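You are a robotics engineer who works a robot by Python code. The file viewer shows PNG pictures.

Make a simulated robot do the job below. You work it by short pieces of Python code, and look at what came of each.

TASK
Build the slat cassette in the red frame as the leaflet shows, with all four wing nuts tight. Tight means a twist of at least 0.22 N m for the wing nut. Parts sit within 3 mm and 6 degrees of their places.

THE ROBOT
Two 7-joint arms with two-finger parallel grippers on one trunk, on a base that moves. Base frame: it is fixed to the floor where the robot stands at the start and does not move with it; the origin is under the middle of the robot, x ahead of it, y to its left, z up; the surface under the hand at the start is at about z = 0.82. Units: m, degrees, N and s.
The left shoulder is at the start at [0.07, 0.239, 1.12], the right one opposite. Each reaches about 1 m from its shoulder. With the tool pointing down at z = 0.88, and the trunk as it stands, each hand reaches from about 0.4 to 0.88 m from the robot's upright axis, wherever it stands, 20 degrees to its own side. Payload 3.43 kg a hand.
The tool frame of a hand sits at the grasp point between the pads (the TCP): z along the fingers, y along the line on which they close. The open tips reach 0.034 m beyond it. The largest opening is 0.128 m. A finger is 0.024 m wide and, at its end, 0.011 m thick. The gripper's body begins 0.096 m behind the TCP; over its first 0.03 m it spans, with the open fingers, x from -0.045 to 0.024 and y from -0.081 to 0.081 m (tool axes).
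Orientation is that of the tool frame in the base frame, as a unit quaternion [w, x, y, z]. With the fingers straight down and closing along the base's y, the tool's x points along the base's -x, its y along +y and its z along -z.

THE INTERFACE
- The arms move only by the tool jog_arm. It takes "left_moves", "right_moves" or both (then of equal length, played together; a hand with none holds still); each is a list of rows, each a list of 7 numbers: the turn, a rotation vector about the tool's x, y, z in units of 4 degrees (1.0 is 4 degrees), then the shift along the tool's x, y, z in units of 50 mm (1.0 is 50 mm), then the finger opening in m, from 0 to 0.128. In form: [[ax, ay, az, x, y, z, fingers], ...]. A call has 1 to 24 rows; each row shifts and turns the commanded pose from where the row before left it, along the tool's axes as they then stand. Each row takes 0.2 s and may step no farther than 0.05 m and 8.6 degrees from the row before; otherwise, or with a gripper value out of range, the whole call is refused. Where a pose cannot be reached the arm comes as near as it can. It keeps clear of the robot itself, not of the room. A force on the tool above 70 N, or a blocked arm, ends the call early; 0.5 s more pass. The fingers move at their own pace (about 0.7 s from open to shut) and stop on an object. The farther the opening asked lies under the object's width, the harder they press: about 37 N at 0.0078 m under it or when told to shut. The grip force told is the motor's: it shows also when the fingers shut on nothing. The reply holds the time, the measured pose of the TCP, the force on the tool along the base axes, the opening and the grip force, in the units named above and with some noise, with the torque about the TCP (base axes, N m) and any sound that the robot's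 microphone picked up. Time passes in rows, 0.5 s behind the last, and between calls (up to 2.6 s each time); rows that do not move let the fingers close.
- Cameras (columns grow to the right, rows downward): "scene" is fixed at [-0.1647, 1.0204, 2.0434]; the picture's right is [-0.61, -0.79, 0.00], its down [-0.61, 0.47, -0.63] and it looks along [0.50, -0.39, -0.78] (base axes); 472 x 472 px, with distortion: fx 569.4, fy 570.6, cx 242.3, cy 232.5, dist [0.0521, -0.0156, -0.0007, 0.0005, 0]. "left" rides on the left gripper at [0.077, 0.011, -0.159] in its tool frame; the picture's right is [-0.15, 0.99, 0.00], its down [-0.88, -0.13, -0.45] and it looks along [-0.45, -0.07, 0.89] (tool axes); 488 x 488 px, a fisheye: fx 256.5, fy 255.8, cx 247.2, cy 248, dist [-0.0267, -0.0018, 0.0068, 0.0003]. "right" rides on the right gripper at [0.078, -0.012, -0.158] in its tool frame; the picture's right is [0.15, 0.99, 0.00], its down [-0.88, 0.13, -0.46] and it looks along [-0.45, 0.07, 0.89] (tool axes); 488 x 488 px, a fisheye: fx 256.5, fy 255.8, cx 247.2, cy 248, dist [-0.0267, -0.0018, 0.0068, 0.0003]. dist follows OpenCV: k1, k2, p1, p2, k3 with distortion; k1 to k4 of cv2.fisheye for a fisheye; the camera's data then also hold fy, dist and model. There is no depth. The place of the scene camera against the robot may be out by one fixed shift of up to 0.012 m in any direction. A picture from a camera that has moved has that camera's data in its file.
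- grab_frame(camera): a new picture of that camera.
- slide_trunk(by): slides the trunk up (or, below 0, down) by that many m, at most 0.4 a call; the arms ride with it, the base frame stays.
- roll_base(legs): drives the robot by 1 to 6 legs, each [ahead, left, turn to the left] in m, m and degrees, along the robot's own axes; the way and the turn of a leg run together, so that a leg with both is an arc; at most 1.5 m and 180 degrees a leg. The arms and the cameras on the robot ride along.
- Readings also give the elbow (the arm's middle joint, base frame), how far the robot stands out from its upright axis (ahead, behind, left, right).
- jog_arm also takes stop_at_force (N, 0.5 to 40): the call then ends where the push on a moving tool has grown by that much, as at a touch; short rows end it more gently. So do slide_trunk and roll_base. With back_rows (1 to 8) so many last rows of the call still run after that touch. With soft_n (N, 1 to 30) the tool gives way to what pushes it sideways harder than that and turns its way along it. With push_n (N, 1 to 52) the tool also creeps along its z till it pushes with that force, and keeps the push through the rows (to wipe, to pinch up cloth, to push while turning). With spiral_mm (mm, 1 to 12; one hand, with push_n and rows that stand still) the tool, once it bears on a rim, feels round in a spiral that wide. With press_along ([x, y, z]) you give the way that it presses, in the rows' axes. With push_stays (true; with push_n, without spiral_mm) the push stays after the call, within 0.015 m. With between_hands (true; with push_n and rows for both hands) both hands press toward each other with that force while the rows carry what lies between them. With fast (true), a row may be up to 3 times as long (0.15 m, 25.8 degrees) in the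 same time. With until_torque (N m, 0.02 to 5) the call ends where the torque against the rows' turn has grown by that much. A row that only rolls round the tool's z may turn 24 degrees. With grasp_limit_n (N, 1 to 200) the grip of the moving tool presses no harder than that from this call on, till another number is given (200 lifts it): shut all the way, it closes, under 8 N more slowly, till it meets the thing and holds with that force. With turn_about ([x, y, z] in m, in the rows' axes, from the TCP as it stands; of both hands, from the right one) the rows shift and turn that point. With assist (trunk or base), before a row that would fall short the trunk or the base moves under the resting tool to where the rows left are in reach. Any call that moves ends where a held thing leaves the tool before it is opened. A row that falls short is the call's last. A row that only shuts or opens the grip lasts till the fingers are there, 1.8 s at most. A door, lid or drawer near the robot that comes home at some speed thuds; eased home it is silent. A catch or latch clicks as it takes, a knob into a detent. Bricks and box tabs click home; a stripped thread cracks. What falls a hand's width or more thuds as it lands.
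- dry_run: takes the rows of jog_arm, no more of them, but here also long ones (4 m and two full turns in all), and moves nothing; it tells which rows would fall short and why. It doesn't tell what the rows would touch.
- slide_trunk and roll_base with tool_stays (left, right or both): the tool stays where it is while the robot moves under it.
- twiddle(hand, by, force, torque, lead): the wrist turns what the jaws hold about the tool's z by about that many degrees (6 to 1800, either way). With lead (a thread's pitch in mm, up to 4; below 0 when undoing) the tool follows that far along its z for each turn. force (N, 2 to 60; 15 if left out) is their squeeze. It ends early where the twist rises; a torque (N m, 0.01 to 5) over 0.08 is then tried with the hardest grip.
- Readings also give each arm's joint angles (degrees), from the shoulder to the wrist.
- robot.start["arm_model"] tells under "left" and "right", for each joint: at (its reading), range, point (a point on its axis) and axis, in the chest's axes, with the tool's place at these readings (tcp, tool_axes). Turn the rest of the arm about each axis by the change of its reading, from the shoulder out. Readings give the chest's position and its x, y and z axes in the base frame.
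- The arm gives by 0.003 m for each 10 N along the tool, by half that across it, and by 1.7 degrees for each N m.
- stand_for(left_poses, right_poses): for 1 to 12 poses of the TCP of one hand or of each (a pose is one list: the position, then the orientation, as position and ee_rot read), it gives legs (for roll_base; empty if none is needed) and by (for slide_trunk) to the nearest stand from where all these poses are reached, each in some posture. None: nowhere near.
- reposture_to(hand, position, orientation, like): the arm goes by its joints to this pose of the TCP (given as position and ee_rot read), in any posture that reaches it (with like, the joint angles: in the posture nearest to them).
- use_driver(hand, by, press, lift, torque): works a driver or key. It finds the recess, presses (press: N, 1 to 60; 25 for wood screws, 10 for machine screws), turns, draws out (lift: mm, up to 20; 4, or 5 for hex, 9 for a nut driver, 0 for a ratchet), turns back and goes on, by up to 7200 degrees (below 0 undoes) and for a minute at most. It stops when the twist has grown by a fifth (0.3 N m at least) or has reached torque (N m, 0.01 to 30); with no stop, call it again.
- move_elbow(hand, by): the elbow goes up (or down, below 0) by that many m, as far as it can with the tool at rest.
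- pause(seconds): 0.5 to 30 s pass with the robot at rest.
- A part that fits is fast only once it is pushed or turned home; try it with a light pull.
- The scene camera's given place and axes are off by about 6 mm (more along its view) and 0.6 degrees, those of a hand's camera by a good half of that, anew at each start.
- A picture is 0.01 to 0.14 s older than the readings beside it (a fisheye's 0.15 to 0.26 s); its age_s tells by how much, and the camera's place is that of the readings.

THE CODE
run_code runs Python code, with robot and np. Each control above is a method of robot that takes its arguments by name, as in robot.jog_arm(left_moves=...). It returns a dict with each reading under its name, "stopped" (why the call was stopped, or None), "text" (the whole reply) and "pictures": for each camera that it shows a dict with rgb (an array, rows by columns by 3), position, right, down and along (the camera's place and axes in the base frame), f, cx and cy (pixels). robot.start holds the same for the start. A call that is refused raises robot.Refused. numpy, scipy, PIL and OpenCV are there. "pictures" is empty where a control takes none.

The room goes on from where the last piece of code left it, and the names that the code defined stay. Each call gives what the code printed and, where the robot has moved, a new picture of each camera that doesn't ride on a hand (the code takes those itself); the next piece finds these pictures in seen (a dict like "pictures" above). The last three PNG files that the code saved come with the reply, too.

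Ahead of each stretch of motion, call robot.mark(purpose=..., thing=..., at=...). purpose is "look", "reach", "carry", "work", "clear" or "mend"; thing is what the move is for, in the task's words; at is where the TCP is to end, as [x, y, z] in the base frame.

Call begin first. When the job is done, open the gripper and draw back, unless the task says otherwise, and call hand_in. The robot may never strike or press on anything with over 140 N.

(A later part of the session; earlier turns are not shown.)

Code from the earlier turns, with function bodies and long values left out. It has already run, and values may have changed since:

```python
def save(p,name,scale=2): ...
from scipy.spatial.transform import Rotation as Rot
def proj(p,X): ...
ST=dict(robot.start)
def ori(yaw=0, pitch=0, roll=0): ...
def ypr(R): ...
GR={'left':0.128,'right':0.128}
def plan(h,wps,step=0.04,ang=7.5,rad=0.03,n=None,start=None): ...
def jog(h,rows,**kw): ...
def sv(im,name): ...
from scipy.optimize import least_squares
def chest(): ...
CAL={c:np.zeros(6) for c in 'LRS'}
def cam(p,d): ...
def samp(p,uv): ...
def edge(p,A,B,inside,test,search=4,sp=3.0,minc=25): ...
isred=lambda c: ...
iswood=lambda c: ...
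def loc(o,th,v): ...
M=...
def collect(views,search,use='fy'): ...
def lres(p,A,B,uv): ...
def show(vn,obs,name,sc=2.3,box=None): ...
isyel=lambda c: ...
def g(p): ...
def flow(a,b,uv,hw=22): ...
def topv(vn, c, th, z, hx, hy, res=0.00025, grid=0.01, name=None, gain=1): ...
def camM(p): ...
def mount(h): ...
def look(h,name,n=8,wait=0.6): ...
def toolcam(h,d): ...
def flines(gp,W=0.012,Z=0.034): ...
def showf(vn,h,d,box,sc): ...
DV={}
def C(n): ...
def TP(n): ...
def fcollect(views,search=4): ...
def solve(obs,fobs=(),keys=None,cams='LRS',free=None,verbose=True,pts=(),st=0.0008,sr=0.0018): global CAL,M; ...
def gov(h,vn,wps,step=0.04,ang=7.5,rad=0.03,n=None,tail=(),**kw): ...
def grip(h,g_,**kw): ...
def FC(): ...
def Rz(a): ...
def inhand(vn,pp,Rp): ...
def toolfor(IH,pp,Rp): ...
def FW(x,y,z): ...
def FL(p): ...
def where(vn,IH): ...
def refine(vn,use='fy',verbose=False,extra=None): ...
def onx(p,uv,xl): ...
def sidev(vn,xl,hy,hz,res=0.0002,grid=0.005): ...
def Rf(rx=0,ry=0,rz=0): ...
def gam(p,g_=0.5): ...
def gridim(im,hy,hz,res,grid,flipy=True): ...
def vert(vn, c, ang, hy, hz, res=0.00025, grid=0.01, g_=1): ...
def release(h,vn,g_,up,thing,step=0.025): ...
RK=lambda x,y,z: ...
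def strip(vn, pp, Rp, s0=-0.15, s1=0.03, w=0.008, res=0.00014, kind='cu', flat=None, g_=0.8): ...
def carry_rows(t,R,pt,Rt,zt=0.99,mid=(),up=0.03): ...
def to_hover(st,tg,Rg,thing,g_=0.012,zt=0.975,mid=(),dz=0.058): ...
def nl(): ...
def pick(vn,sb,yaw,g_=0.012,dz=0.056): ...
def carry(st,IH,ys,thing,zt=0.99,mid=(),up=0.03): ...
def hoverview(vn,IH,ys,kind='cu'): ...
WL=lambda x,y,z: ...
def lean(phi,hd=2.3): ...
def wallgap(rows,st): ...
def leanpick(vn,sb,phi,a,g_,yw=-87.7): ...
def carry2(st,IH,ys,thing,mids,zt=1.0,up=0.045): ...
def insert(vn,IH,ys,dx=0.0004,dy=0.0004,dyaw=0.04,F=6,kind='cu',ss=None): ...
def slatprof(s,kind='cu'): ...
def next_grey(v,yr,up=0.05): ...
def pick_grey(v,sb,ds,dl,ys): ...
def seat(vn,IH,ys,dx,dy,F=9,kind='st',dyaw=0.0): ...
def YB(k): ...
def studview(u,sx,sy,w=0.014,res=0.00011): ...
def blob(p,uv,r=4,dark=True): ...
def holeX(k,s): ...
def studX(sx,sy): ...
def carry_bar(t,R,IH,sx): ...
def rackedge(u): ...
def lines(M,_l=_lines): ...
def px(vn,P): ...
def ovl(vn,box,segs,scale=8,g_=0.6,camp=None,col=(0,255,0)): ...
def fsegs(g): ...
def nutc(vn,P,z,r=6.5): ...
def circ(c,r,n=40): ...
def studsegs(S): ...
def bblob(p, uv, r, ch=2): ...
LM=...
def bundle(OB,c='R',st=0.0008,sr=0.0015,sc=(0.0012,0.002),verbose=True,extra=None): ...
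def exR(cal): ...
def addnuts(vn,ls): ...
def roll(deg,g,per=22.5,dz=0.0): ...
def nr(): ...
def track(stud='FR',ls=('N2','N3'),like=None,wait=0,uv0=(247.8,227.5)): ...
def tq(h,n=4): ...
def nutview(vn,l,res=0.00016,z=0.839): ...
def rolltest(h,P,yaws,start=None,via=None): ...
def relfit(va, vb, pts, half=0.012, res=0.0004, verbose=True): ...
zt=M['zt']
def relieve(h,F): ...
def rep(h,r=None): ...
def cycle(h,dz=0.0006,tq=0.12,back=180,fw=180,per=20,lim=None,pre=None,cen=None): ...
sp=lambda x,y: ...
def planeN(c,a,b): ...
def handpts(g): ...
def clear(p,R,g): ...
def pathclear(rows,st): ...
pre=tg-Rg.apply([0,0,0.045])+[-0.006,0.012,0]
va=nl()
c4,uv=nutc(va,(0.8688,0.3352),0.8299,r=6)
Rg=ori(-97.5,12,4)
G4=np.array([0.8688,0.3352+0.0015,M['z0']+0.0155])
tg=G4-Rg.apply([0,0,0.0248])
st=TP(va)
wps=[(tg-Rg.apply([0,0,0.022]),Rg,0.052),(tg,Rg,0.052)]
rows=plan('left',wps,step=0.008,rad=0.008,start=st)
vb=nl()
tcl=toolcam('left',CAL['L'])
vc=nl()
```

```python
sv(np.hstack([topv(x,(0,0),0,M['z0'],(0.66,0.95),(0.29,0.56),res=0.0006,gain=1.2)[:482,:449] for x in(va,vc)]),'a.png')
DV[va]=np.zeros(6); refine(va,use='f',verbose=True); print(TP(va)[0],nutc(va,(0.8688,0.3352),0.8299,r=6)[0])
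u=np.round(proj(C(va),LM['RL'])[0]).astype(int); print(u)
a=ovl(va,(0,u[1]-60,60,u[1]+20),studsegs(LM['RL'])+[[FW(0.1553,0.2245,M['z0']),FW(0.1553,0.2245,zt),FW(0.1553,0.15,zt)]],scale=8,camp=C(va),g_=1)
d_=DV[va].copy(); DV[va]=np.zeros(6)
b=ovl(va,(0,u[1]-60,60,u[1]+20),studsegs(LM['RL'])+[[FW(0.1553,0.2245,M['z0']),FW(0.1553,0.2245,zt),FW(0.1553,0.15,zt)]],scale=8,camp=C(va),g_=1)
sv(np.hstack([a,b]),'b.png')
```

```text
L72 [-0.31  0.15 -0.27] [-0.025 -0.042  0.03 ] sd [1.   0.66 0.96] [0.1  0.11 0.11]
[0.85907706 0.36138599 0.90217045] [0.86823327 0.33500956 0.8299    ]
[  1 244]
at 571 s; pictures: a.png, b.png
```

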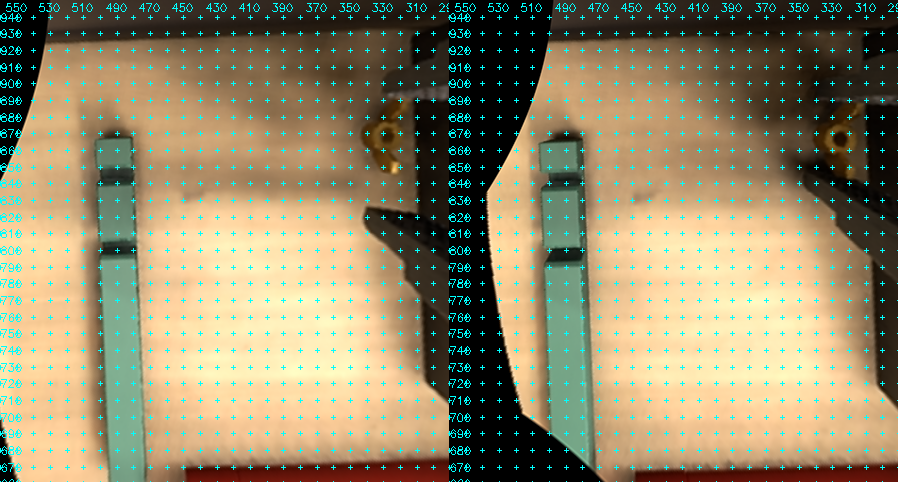

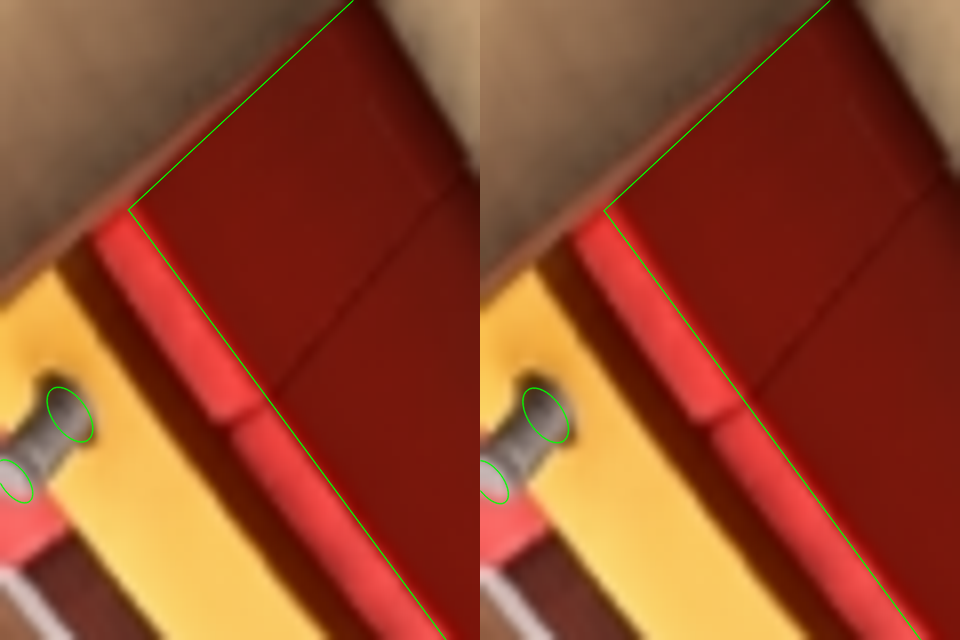

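```python
DV[va]=d_*0.5; DV[vc]=DV[va].copy(); z0=M['z0']
relfit(va,vc,[[0.833,0.445,z0],[0.722,0.305,z0],[0.668,0.449,z0],[0.925,0.47,z0]],half=0.014,res=0.0005)
t,R=TP(vc); c4,uv4=nutc(vc,(0.868,0.334),0.8299,r=7); print(t,ypr(R),c4,uv4)
IH4=R.inv().apply(np.array([c4[0],c4[1],z0])-t); up4=R.inv().apply([0,0,1.]); print('IH4',IH4,up4)
Rhold=R
SRL=LM['RL']
def Rplace(yaw): return Rz(yaw-ypr(Rhold)[0])*Rhold
for yp in (-10,0,10,20):
    Rp=Rplace(yp); hv=SRL+[0,0,0.02]-Rp.apply(IH4)
    wps=[(t-R.apply([0,0,0.03]),R,0),(t-R.apply([0,0,0.10])+[-0.02,0.03,0],R,0),(hv+[0.02,0.005,0.02],Rplace(yp-12),0),(hv,Rp,0)]
    rows=plan('left',wps,step=0.035,ang=8,rad=0.04,start=(t,R)); print(yp,len(rows),pathclear([r_[:6]+[0.041] for r_ in rows],(t,R)))
    rolltest('left',[SRL[0],SRL[1],0.925],(yp+90,yp+90-315),start=(t,R),via=wps)
```

```text
patch [320. 214. 819.] [-2.75 -0.18] 0.37
  patch [203.  79. 819.] [-3.33 -1.9 ] 0.12
  patch [155. 225. 819.] [-2.38 -0.13] 0.11
  patch [413. 235. 819.] [-0.39 -0.17] 0.09
  resid px [ 0.73 -0.23  0.   -0.15 -0.48  0.39 -0.44  0.06]
[0.86893923 0.34272672 0.85674797] [-97.36  12.01   3.35] [0.86937401 0.33545863 0.8299    ] [247.78313314 232.93945022]
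IH4 [ 0.00092483 -0.00090141  0.03873277] [-0.20809055  0.05712311 -0.9764401 ]
-10 15 [28.1  6.8 12.6 21.1]
17 every row is in reach
0 17 [27.9  6.7 12.3 20.1]
18 every row is in reach
10 18 [27.9  6.7 12.4 20.4]
18 every row is in reach
20 19 [28.   6.8 12.5 20.8]
18 every row is in reach
at 571 s; pictures: scene
```

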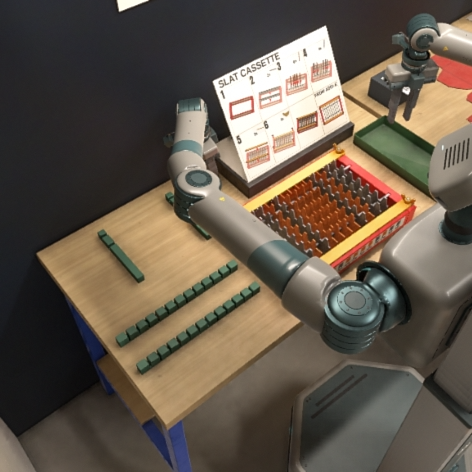

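```python
DV[vc]=DV[va]+0.8*(DV[vc]-DV[va])
t,R=TP(vc); c4,uv4=nutc(vc,(0.868,0.334),0.8299,r=7); IH4=R.inv().apply(np.array([c4[0],c4[1],z0])-t); up4=R.inv().apply([0,0,1.]); Rhold=R; print(t,IH4)
Rp=Rplace(10); hv=SRL+[0,0,0.016]-Rp.apply(IH4)
wps=[(t-R.apply([0,0,0.03])+[-0.003,0.002,0],R,0),(t-R.apply([0,0,0.10])+[-0.025,0.03,0],R,0),(hv+[0.02,0.005,0.022],Rplace(-2),0),(hv,Rp,0)]
rows=plan('left',wps,step=0.028,ang=8,rad=0.04,start=(t,R)); print(len(rows),pathclear([r_[:6]+[0.041] for r_ in rows],(t,R)))
robot.mark(purpose='carry',thing='wing nut',at=[round(float(x),4) for x in hv])
r=jog('left',rows); print(ST['left_joint angles'],ST["left joints allow a turn about the tool's z of"])
vd=nl(); look('left',vd,n=16); DV[vd]=np.zeros(6); save(globals()[vd],'a.png')
sv(np.hstack([ovl(vc,(215,185,285,260),[],scale=8,g_=0.6),ovl(vd,(215,185,285,260),studsegs(SRL),scale=8,camp=C(vd),g_=0.9)]),'b.png')
```

```text
[0.86862016 0.3426477  0.85720813] [ 0.00069856 -0.0009387   0.03925137]
19 [28.   8.4 12.3 16.5]
left t 575.9 p [0.6357 0.431  0.9499] ypr [ 9.53 12.63  3.57] F [0.4, -0.3, -0.5] T [-0.03, 0.0, -0.04] gap 0.0408 gf 13.2 | stop: None
[115.9, 31.8, -113.2, 117.5, 92.9, -76.2, 92.2] [260.0, -80.0]
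L75 tcp [0.6334 0.4314 0.9514] ypr [10.   12.54  3.38] F [0.5, 0.2, -0.1] T [-0.04, 0.03, -0.01] gap 0.0408
at 577 s; pictures: scene, a.png, b.png
```

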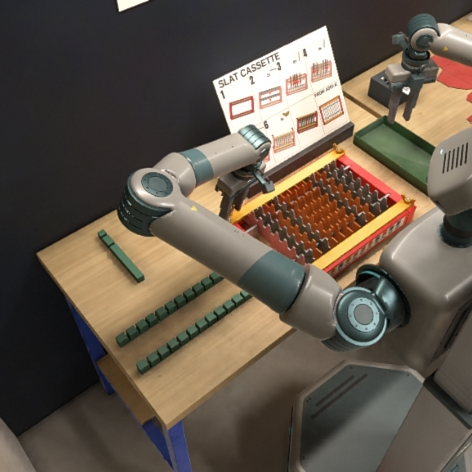

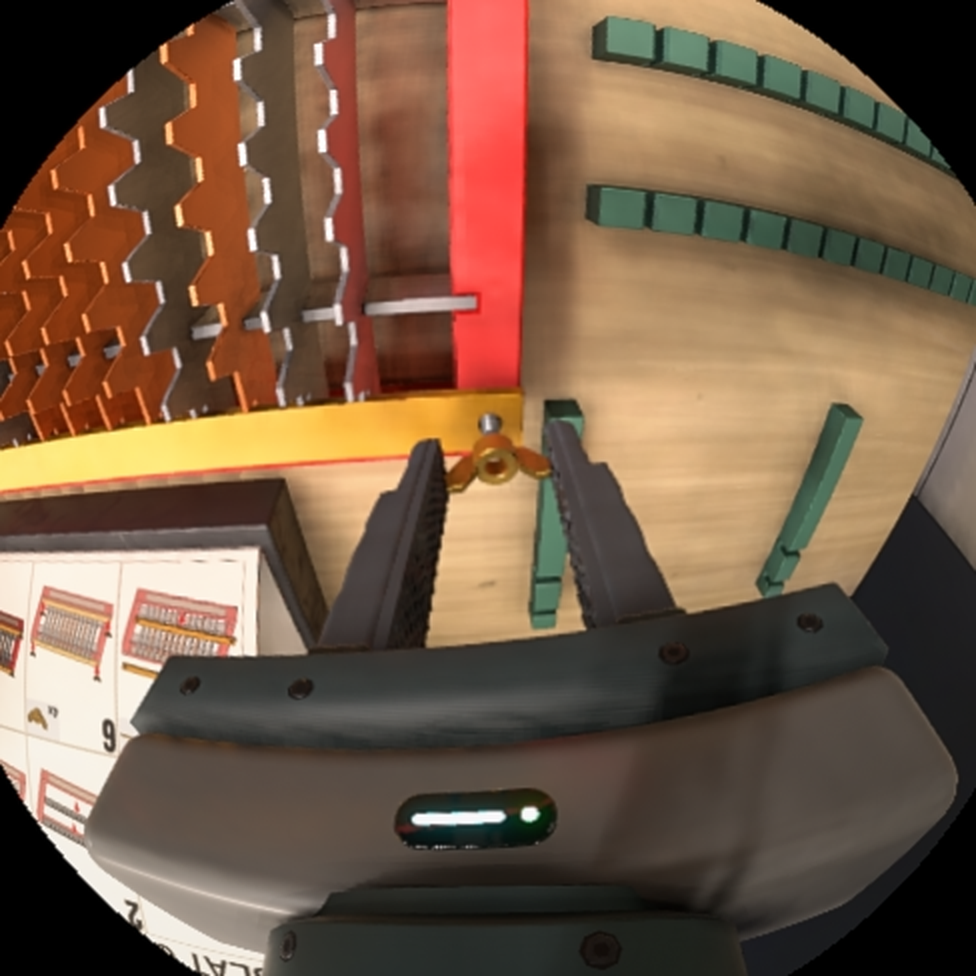

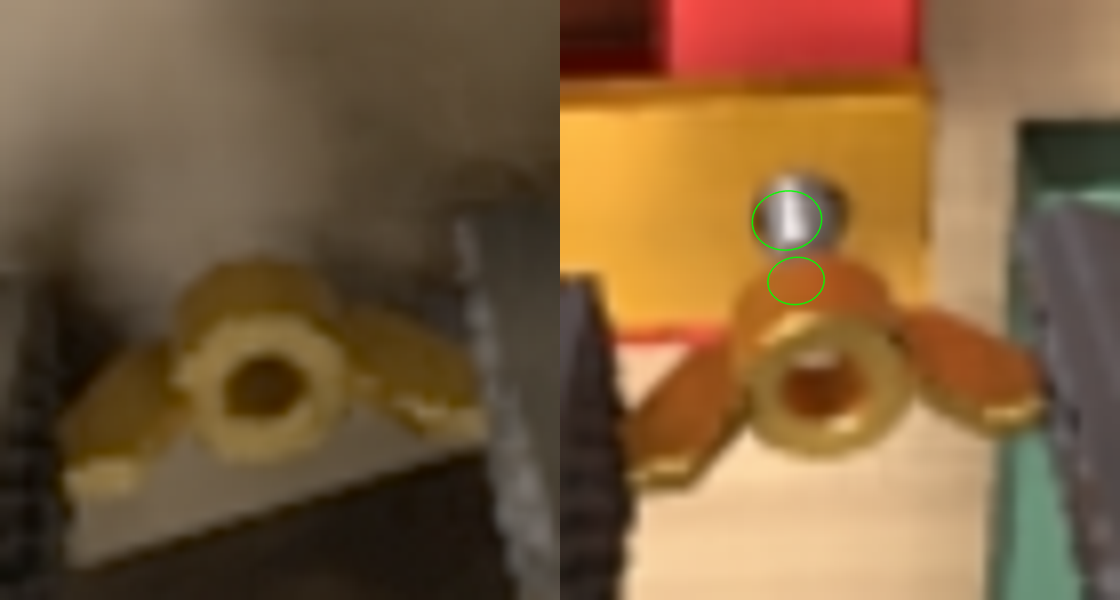

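```python
ve=nl(); look('left',ve,n=16,wait=0.5); DV[ve]=np.zeros(6); refine(ve,use='f',verbose=True)
t,R=TP(ve); print(t,ypr(R),'nut bottom - stud',np.round((t+R.apply(IH4)-SRL)*1e3,1),'axis',R.apply(up4))
def nutsegs(t,R,IH,up):
    b=t+R.apply(IH); return [circ(b,0.009),circ(b+[0,0,0.0112],0.009),circ(b+[0,0,0.0112],0.0043)]
sv(ovl(ve,(222,195,274,250),studsegs(SRL)+[circ([SRL[0],SRL[1],0.8835],0.005)]+nutsegs(t,R,IH4,up4),scale=18,camp=C(ve),g_=1),'b.png')
sv(topv(ve,FC(),M['fth'],zt,(0.0,0.16),(0.13,0.24),res=0.0002),'a.png')
```

```text
L76 tcp [0.6335 0.4314 0.9515] ypr [ 9.99 12.55  3.4 ] F [-0.8, -0.5, 0.2] T [0.01, -0.02, -0.01] gap 0.0408

L76 [-1.43 -0.79  1.09] [-0.006  0.021  0.024] sd [0.45 1.42 1.45] [0.11 0.1  0.09]
[0.63344894 0.42990825 0.9484488 ] [ 9.97 12.61  3.43] nut bottom - stud [-4.  -0.6 13.6] axis [-0.01004779 -0.00261686  0.9999461 ]
at 577 s; pictures: scene, b.png, a.png
```

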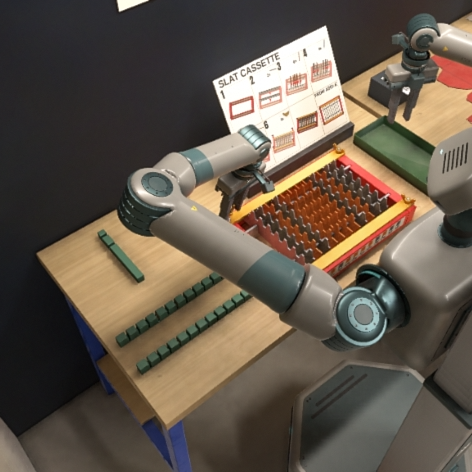

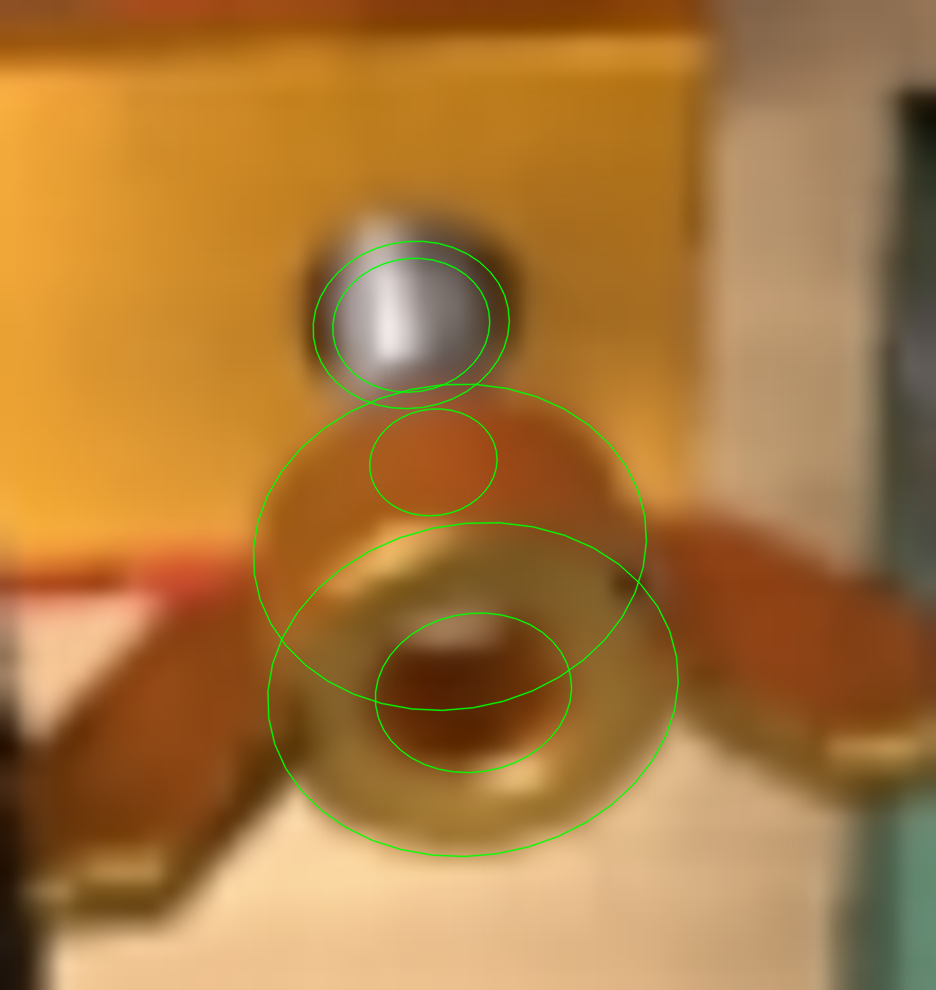

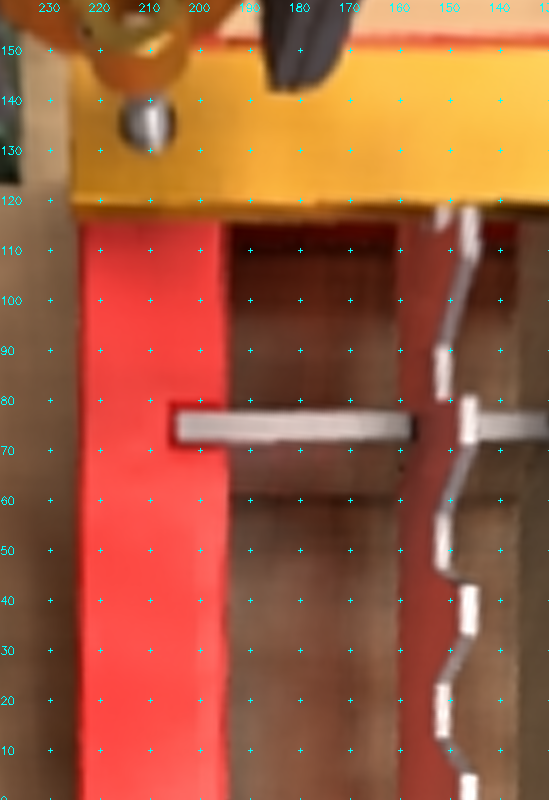

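```python
d_ref=DV[ve].copy()
prs=[FW(0.075,0.205,zt),FW(0.1164,0.2245,0.8835)]
ims=[]
for x in('L71','L69',ve):
    ims.append(topv(x,(0,0),0,z0,(0.38,0.88),(0.28,0.82),res=0.0015,grid=0.05)[:330,:358])
sv(np.hstack(ims),'a.png')
sv(np.hstack([topv(x,FC(),M['fth'],0.910,(-0.04,0.12),(0.0,0.17),res=0.00032)[:498,:528] for x in(ve,'R40')]),'b.png')
```

```text
at 577 s; pictures: a.png, b.png
```

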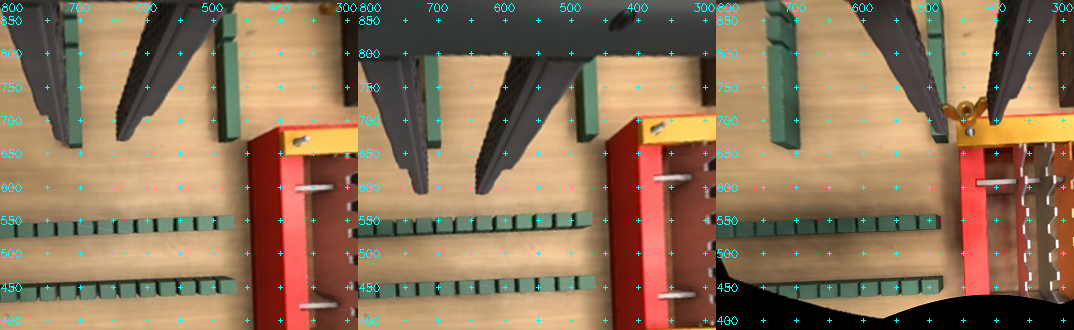

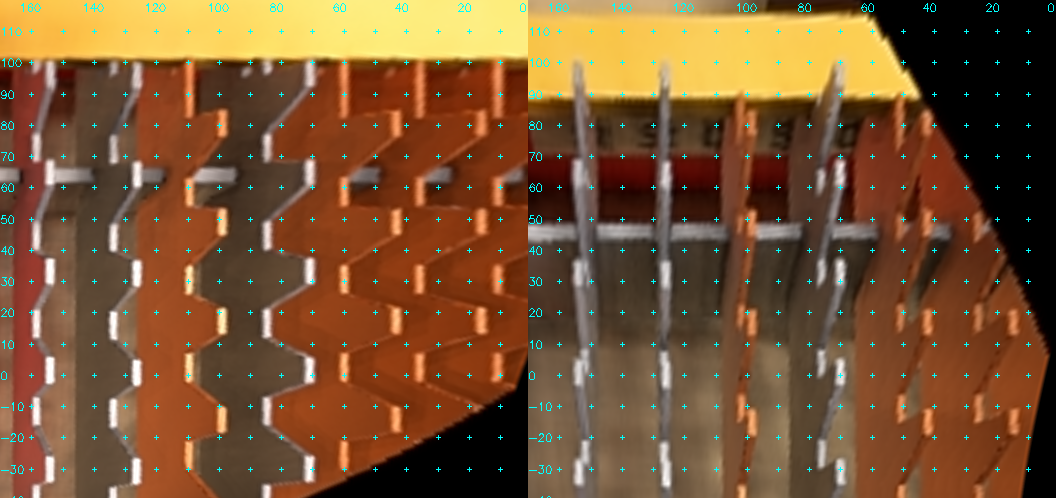

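```python
def shiftview(vn,dw):
    c_=cam(globals()[vn],CAL[vn[0]]); Mx=np.stack([c_['right'],c_['down'],c_['along']],1); DV[vn]=DV[vn].copy(); DV[vn][:3]+=Mx.T@np.array(dw)
DV[ve]=d_ref.copy(); cpos=C(ve)['position']; u_=cpos-FW(0.10,0.21,zt); shiftview(ve,u_/u_[2]*0.0015)
t,R=TP(ve); print(t,'nut bottom - stud',np.round((t+R.apply(IH4)-SRL)*1e3,1))
Rp=Rplace(10); tg=SRL+[0,0,0.003]-Rp.apply(IH4)
robot.mark(purpose='carry',thing='wing nut',at=[round(float(x),4) for x in tg])
r=gov('left',ve,[(tg+[0,0,0.004],Rp,0),(tg,Rp,0)],step=0.005,rad=0.003,stop_at_force=3)
vf=nl(); look('left',vf,n=16,wait=0.8); DV[vf]=DV[ve].copy()
ptsL=[FW(0.075,0.205,zt),FW(0.112,0.195,zt),FW(0.112,0.2245,zt),[0.545,0.475,0.831],[0.663,0.70,0.828],FW(0.034,0.070,0.905),FW(0.034,0.154,0.905),[0.722,0.305,z0]]
relfit(ve,vf,ptsL,half=0.011)
t,R=TP(vf); print(t,ypr(R),'nut bottom - stud',np.round((t+R.apply(IH4)-SRL)*1e3,1),'axis',R.apply(up4))
sv(ovl(vf,(222,195,274,250),studsegs(SRL)+nutsegs(t,R,IH4,up4),scale=18,camp=C(vf),g_=1),'b.png')
```

```text
[0.63280222 0.42976398 0.9499488 ] nut bottom - stud [-4.6 -0.7 15.1]
left t 578.5 p [0.6392 0.4327 0.9388] ypr [10.05 12.04  3.22] F [-0.1, -0.2, -0.2] T [0.0, 0.03, 0.02] gap 0.0408 gf 13.4 | stop: None
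L77 tcp [0.6391 0.4327 0.9388] ypr [10.   12.09  3.28] F [-0.1, -0.1, 0.3] T [0.01, -0.01, 0.04] gap 0.0408
  patch [ 75. 205. 875.] [-0.17  0.5 ] 0.2
  patch [112. 195. 875.] [-0.09  0.52] 0.2
  patch [112. 225. 875.] [-0.33  0.09] 0.23
  patch [ 33. 256. 831.] [-0.49  0.05] 0.19
  patch [160. 476. 828.] [-1.16 -1.78] 0.38
  patch [ 34.  70. 905.] [-0.29  0.12] 0.13
  patch [ 34. 154. 905.] [-0.21  0.2 ] 0.16
  patch [203.  79. 819.] [0.04 0.49] 0.13
  resid px [-0.31 -0.14 -0.26 -0.24  0.24 -0.02  0.    0.15  0.38  0.22  0.11  0.21  0.21  0.03 -0.22 -0.09]
[0.63808406 0.43030695 0.93826979] [ 9.92 12.2   3.44] nut bottom - stud [ 0.4 -0.2  3.4] axis [-0.00302024 -0.00148682  0.99999433]
at 579 s; pictures: scene, b.png
```

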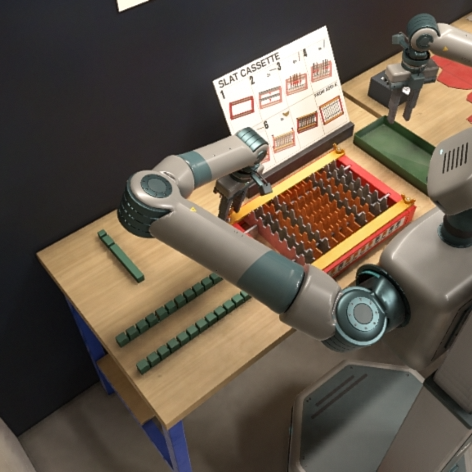

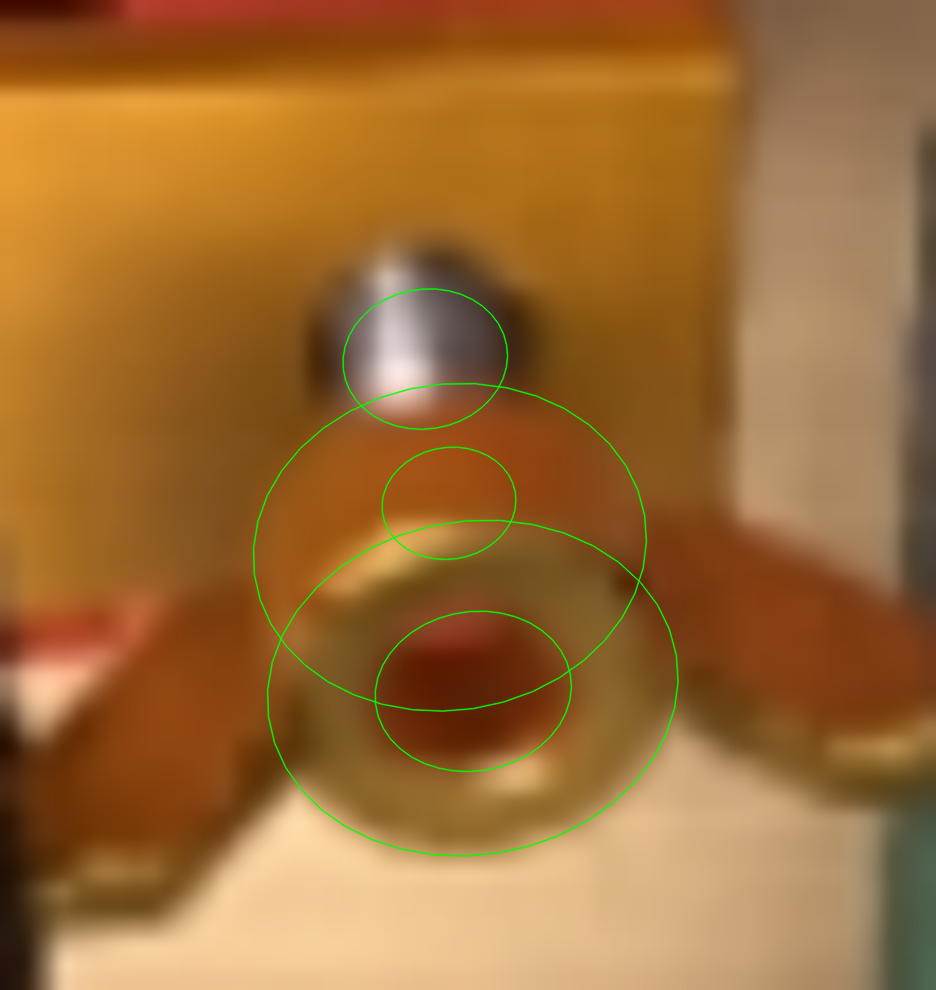

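```python
tg=SRL+[-0.0001,0,0.001]-Rp.apply(IH4)
robot.mark(purpose='carry',thing='wing nut',at=[round(float(x),4) for x in tg-[0,0,0.008]])
r=gov('left',vf,[(tg,Rp,0),(tg-[0,0,0.0085],Rp,0)],step=0.0012,rad=0.0005,stop_at_force=3.2)
vg=nl(); look('left',vg,n=16); DV[vg]=DV[vf].copy(); print(ST['left_mean force'])
relfit(ve,vg,ptsL,half=0.011,verbose=False)
t,R=TP(vg); print(t,ypr(R),'nut bottom - stud',np.round((t+R.apply(IH4)-SRL)*1e3,1),'axis',R.apply(up4))
sv(np.hstack([ovl(vf,(218,195,278,255),[],scale=9,g_=0.8),ovl(vg,(218,195,278,255),studsegs(SRL)[:1],scale=9,camp=C(vg),g_=0.8)]),'b.png')
```

```text
left t 581.6 p [0.6384 0.4322 0.9299] ypr [ 9.94 11.93  3.24] F [-0.6, 0.5, -0.8] T [-0.01, 0.04, -0.02] gap 0.0408 gf 13.4 | stop: stopped in row 9 (left hand): the force on the tool changed by as much as was asked; the commanded pose now lies on the row's line, as far along as the tool got
L78 tcp [0.6384 0.4322 0.93  ] ypr [ 9.96 11.89  3.5 ] F [-0.3, 0.8, 0.4] T [0.04, 0.0, -0.04] gap 0.0408
[-0.87, 0.46, -0.38]
[0.63766803 0.43034556 0.92972616] [ 9.88 11.9   3.42] nut bottom - stud [-0.2 -0.2 -5.2] axis [ 0.0020649  -0.00022702  0.99999784]
at 582 s; pictures: scene, b.png
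```

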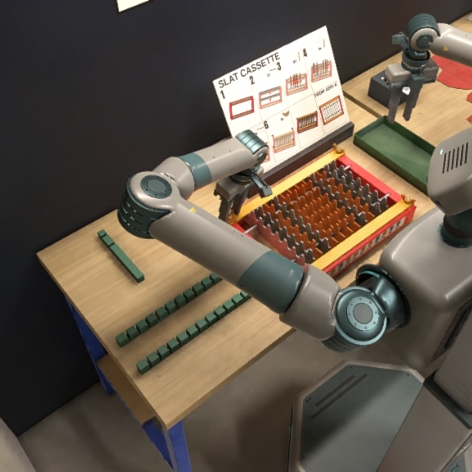

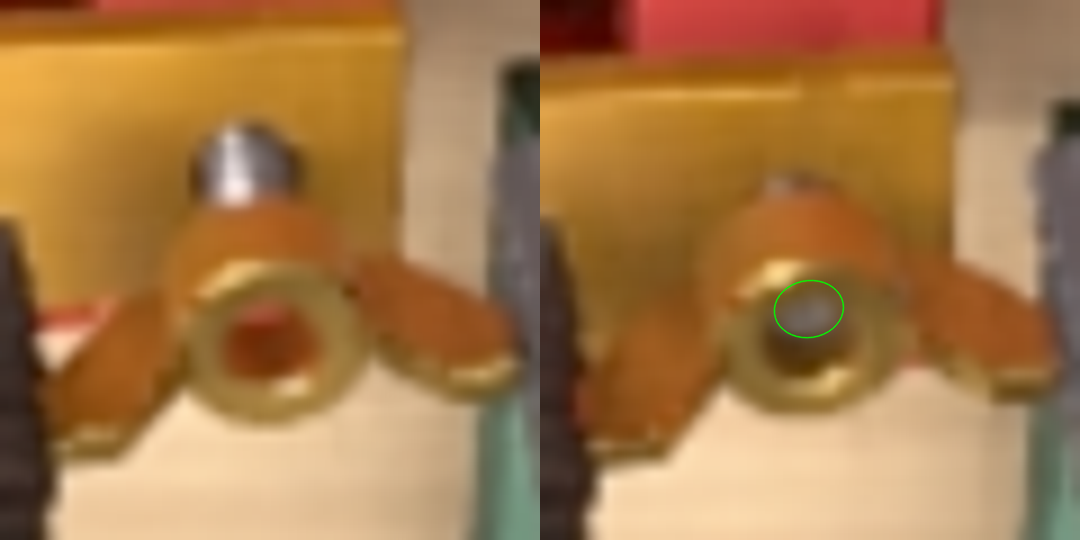

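```python
Ru=ori(99.5); tu=np.array([SRL[0],SRL[1],0.9272])
GR['left']=0.054
rows=plan('left',[(tu,Ru,0.054)],step=0.01,ang=8.2,start=(t,R))
# check wing-tip clearance along the way
p_,R_=t,R; worst=1
for r_ in rows:
    p_=p_+R_.apply(np.array(r_[3:6])*0.05); R_=R_*Rot.from_rotvec(np.radians(np.array(r_[:3])*4))
    W=np.array([[SRL[0]+s*0.0208*np.cos(np.radians(100)),SRL[1]+s*0.0208*np.sin(np.radians(100)),z] for s in(-1,1) for z in(0.903,0.912)])
    worst=min(worst,0.027-np.abs(R_.inv().apply(W-p_)[:,1]).max())
print(len(rows),worst)
robot.mark(purpose='reach',thing='wing nut',at=[round(float(x),4) for x in tu])
r=jog('left',[[0,0,0,0,0,0,0.054]]+rows,grasp_limit_n=22)
print(ST['left_joint angles'],ST["left joints allow a turn about the tool's z of"])
vh=nl(); look('left',vh,n=16); DV[vh]=np.zeros(6); save(globals()[vh],'a.png')
sv(ovl(vh,(205,190,295,270),fsegs(0.018)+[[[0.0043*np.cos(a),0.0043*np.sin(a),0.026] for a in np.linspace(0,6.29,30)]],camp=tcl,scale=11,g_=0.8),'b.png')
```

```text
12 0.005771415960264693
left t 585.5 p [0.6457 0.4356 0.9281] ypr [99.57 -0.24  0.1 ] F [0.0, -0.3, 0.6] T [-0.02, 0.02, -0.01] gap 0.0539 gf 0.1 | stop: None
[113.2, 32.8, -115.2, 107.7, 105.5, -72.9, 167.8] [340.0, -20.0]
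L79 tcp [0.6459 0.4356 0.9283] ypr [99.5  -0.28  0.15] F [-0.1, 0.2, -0.9] T [0.01, -0.02, -0.03] gap 0.0539
at 586 s; pictures: scene, a.png, b.png
```

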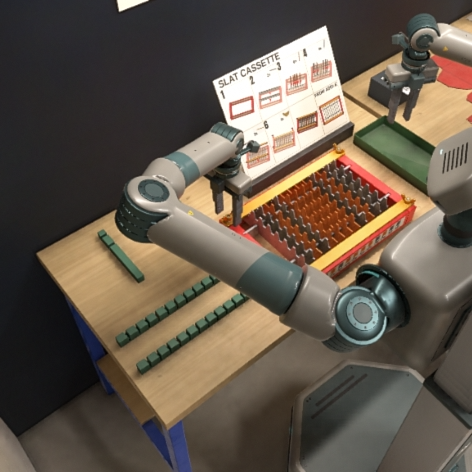

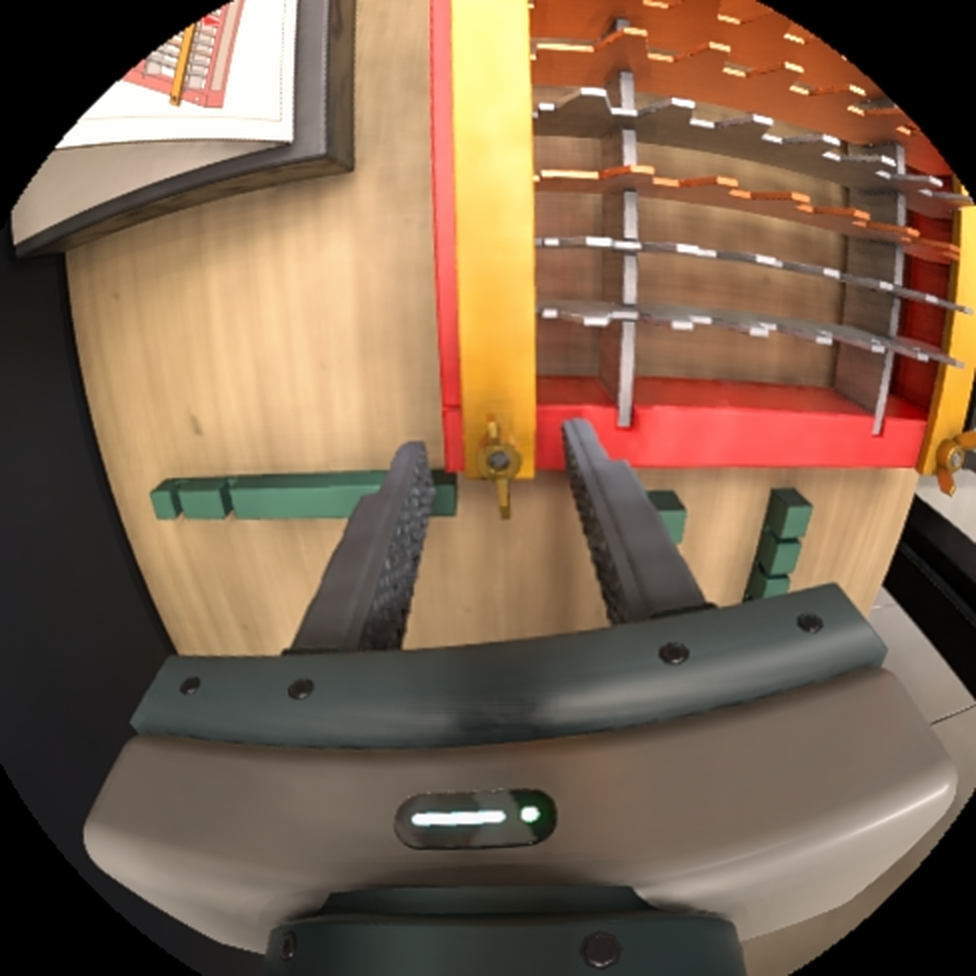

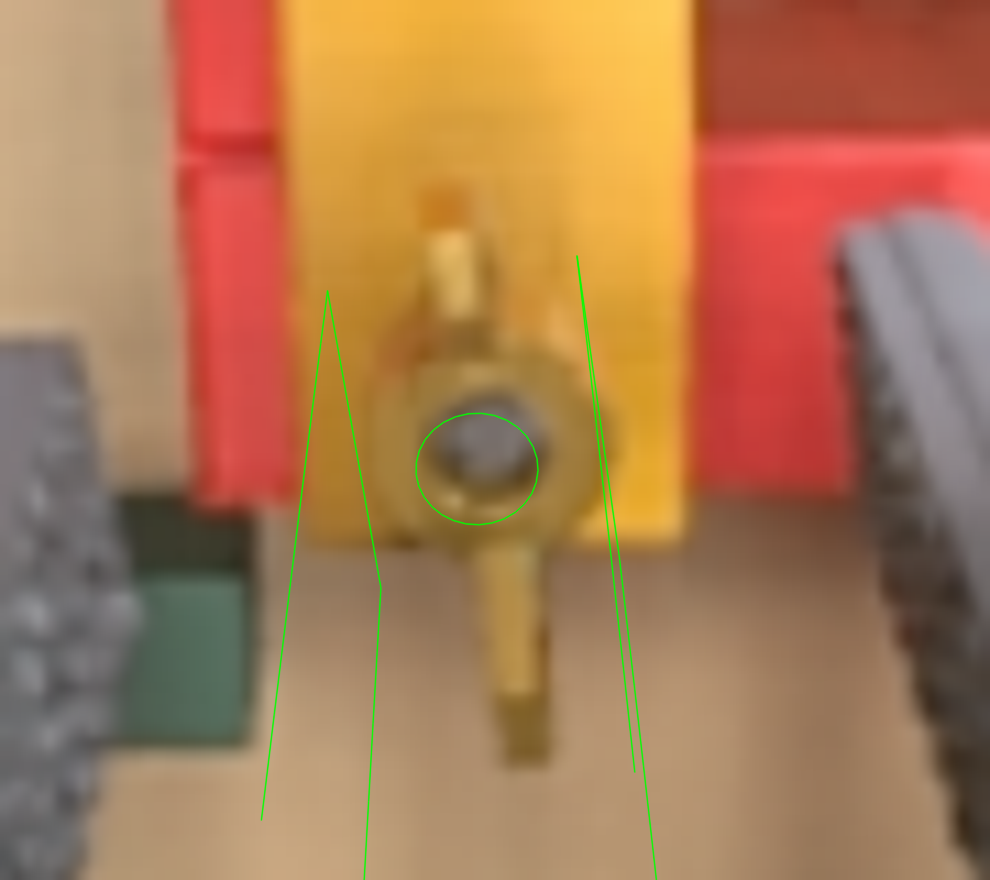

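```python
p=globals()[vh]
uRL=bblob(p,(249,229.2),3.8); uFL=bblob(p,(477.3,228.3),2.8); print(uRL,uFL,proj(C(vh),SRL),proj(C(vh),LM['FL']))
refine(vh,use='f',verbose=True); t,R=TP(vh); print(t,'stud in tool',np.round(R.inv().apply(SRL-t)*1e3,1),proj(C(vh),SRL),proj(C(vh),LM['FL']))
def fitpts(vn,obs):
    p=globals()[vn]
    def g(x):
        c=cam(cam(p,CAL[vn[0]]),x); return np.concatenate([(proj(c,P)[0]-u)/s for P,u,s in obs]+[x/np.repeat([0.0015,0.0015],3)])
    DV[vn]=least_squares(g,np.zeros(6),x_scale=1e-3).x
d1=DV[vh].copy()
fitpts(vh,[(SRL,uRL,0.4),(LM['FL'],uFL,0.5)]); t,R=TP(vh); print(t,'stud in tool',np.round(R.inv().apply(SRL-t)*1e3,1))
u=np.round(uFL).astype(int)
sv(np.hstack([ovl(vh,(234,214,264,244),studsegs(SRL)[:1],scale=15,camp=C(vh),g_=1),ovl(vh,(458,214,488,244),studsegs(LM['FL'])[:1],scale=15,camp=C(vh),g_=1)]),'a.png')
```

```text
[249.60512198 229.12738707] [478.05768795 229.5074365 ] [[247.40277229 226.40367236]] [[477.35724425 227.96882604]]

L79 [-0.97 -1.41  0.15] [ 0.034 -0.031 -0.062] sd [0.44 0.45 0.86] [0.1  0.11 0.06]
[0.64569697 0.43434219 0.92793496] stud in tool [ 0.8  0.9 31.5] [[248.78079652 228.30839495]] [[478.08127922 229.57465688]]
[0.64631541 0.43374673 0.92807585] stud in tool [ 0.1  1.4 31.7]
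at 586 s; pictures: a.png
```

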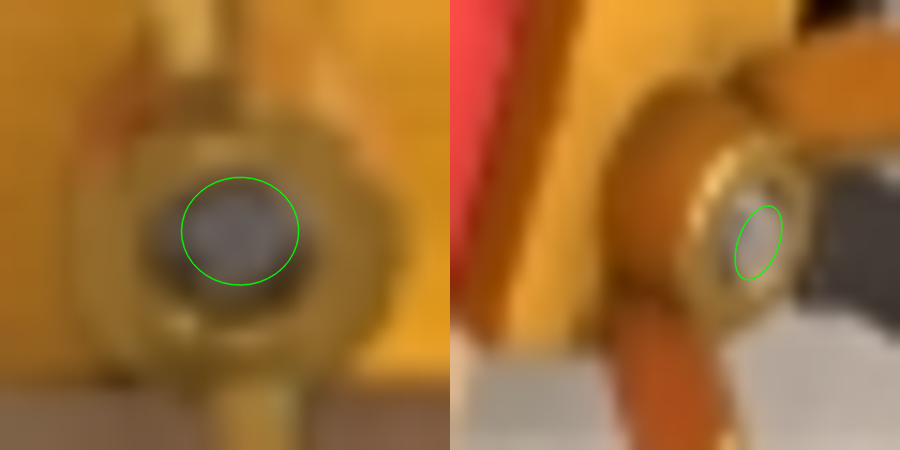

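```python
robot.mark(purpose='work',thing='wing nut',at=[0.6449,0.4332,0.921])
jog('left',[[0,0,0,0.0006/0.05,0.0010/0.05,0.001/0.05,0.028],[0,0,0,0,0,0,0]],grasp_limit_n=22)
vi=nl(); look('left',vi,n=8,wait=0.5); print(ST['left_mean force'])
F=ST['left_mean force']
r=jog('left',[relieve('left',[F[0],F[1],0])]+roll(315,0,per=17.5),push_n=4,until_torque=0.15)
vj=nl(); look('left',vj,n=12,wait=0.5); print(ST['left_mean force'],ST['left_joint angles'])
sv(np.hstack([ovl(x,(220,195,280,265),[],scale=9,g_=0.8) for x in(vi,vj)]),'b.png')
```

```text
left t 588.0 p [0.6446 0.4342 0.9279] ypr [99.57 -0.24  0.1 ] F [-0.8, 1.2, -0.4] T [0.02, 0.09, 0.0] gap 0.0167 gf 21.4 | stop: None
L80 tcp [0.6446 0.4342 0.9279] ypr [99.53 -0.22  0.16] F [-0.8, 1.3, 0.2] T [0.03, 0.05, -0.03] gap 0.0167
[-1.0, 0.55, 0.34]
left t 593.1 p [0.6441 0.4349 0.9274] ypr [144.61   0.29   0.21] F [-1.4, 0.2, 4.4] T [0.05, 0.01, 0.02] gap 0.0167 gf 22.1 | stop: None
L81 tcp [0.6441 0.4349 0.9274] ypr [144.59   0.19   0.23] F [-1.1, 0.4, 3.9] T [0.04, 0.0, 0.03] gap 0.0167
[-1.41, 0.78, 2.93] [94.3, 35.9, -89.0, 107.6, 94.5, -92.2, -143.7]
at 594 s; pictures: scene, b.png
```

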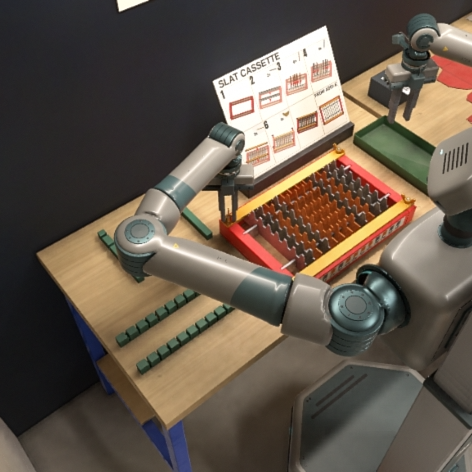

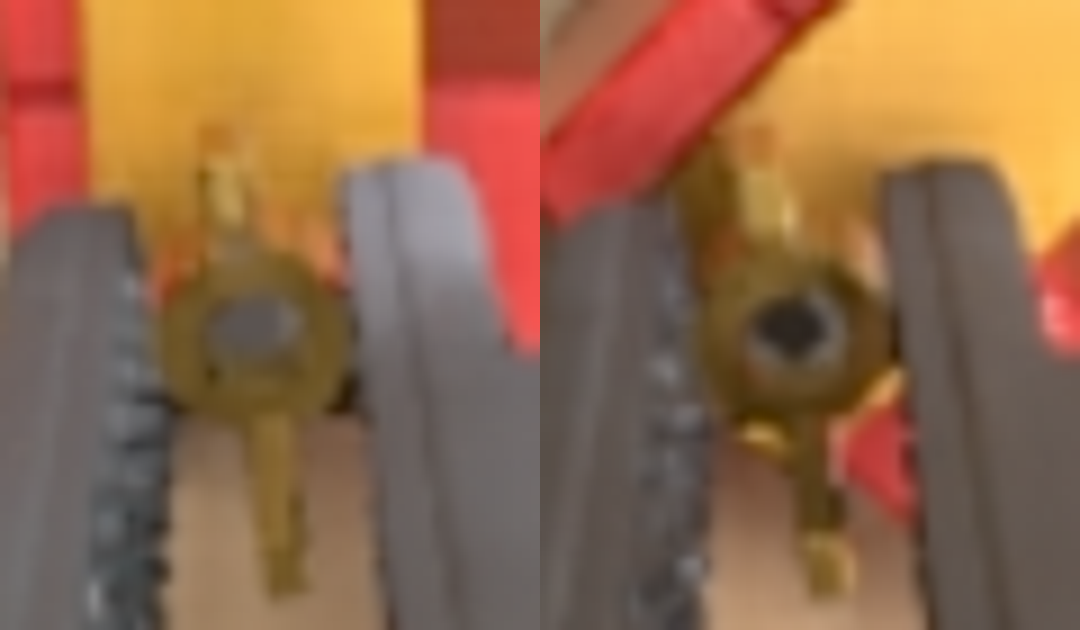

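```python
for x in(vh,vi,vj):
    DV[x]=np.zeros(6); refine(x,use='f',verbose=True); t,R=TP(x); print(x,t,ypr(R),'stud in tool',np.round(R.inv().apply(SRL-t)*1e3,1))
save(globals()[vj],'a.png')
```

```text
L79 [-0.97 -1.41  0.15] [ 0.034 -0.031 -0.062] sd [0.44 0.45 0.86] [0.1  0.11 0.06]
L79 [0.64569697 0.43434219 0.92793496] [99.54 -0.27  0.1 ] stud in tool [ 0.8  0.9 31.5]

L80 [-0.41  0.03 -0.76] [0.008 0.005 0.002] sd [0.42 0.41 0.95] [0.1  0.1  0.06]
L80 [0.64471747 0.43311052 0.92721294] [99.53 -0.18  0.17] stud in tool [-0.2 -0.3 30.8]

L81 [ 0.22 -0.94  1.4 ] [ 0.033 -0.011  0.046] sd [1.05 0.98 1.23] [0.11 0.1  0.1 ]
L81 [0.64427652 0.4335636  0.92305768] [144.55   0.21   0.25] stud in tool [ 0.8 -0.2 26.6]
at 594 s; pictures: a.png
```

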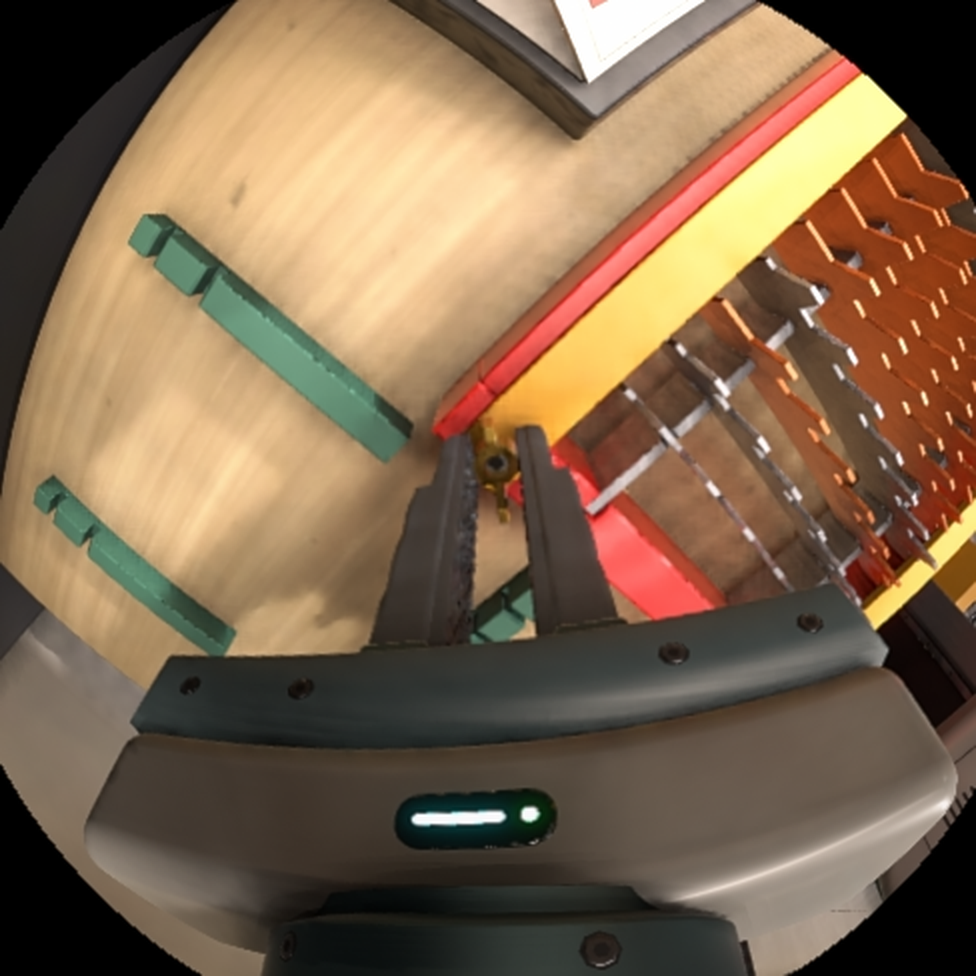

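```python
shots=[vj]
for i in range(3):
    r=cycle('left',dz=0.00055,pre=relieve('left',ST['left_mean force']) if i==0 else None)
    vv=nl(); look('left',vv,wait=0); shots.append(vv)
    if r['stopped']: break
sv(np.hstack([ovl(x,(228,202,270,266),[],scale=6,g_=0.7) for x in shots]),'b.png')
for x in shots:
    DV[x]=np.zeros(6); refine(x,use='f'); t,R=TP(x); print(x,t,'stud in tool',np.round(R.inv().apply(SRL-t)*1e3,1))
```

```text
left t 597.9 p [0.6453 0.4344 0.9259] ypr [-35.38  -0.11  -0.03] F [-0.2, -0.4, -0.6] T [0.0, -0.04, 0.01] gap 0.0167 gf 21.0 | stop: None
left t 600.2 p [0.644  0.434  0.9249] ypr [144.72   0.03  -0.11] F [2.0, -1.3, -0.3] T [-0.03, -0.04, 0.03] gap 0.0167 gf 20.8 | stop: None
L82 tcp [0.644  0.434  0.9249] ypr [144.73   0.01  -0.01] F [2.0, -1.3, -0.3] T [-0.03, -0.04, 0.03] gap 0.0167
left t 604.5 p [0.6449 0.4345 0.9244] ypr [-35.28   0.07  -0.22] F [-2.7, -1.0, 1.3] T [-0.02, 0.03, 0.02] gap 0.0167 gf 20.9 | stop: None
left t 606.8 p [0.6446 0.4343 0.9243] ypr [144.62  -0.18   0.18] F [1.7, -2.0, 1.0] T [-0.05, -0.01, 0.04] gap 0.0167 gf 20.9 | stop: None
L83 tcp [0.6446 0.4343 0.9243] ypr [144.57  -0.04   0.1 ] F [1.7, -2.0, 1.0] T [-0.05, -0.01, 0.04] gap 0.0167
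left t 610.8 p [0.6447 0.4342 0.9236] ypr [-35.38  -0.07  -0.14] F [1.0, -1.9, 0.3] T [-0.08, -0.05, -0.05] gap 0.0167 gf 20.9 | stop: None
left t 613.2 p [0.6455 0.4336 0.9235] ypr [144.47   0.07   0.14] F [1.6, -1.5, 0.5] T [-0.01, -0.02, 0.03] gap 0.0167 gf 20.9 | stop: None
L84 tcp [0.6455 0.4336 0.9235] ypr [144.59   0.05   0.1 ] F [1.6, -1.5, 0.5] T [-0.01, -0.02, 0.03] gap 0.0167
L81 [0.64427652 0.4335636  0.92305768] stud in tool [ 0.8 -0.2 26.6]
L82 [0.64465037 0.43293822 0.92315195] stud in tool [ 0.1 -0.3 26.7]
L83 [0.6451536  0.43260325 0.92327554] stud in tool [-0.6 -0.3 26.9]
L84 [0.64468215 0.43296388 0.92199792] stud in tool [ 0.1 -0.3 25.6]
at 613 s; pictures: scene, b.png
```

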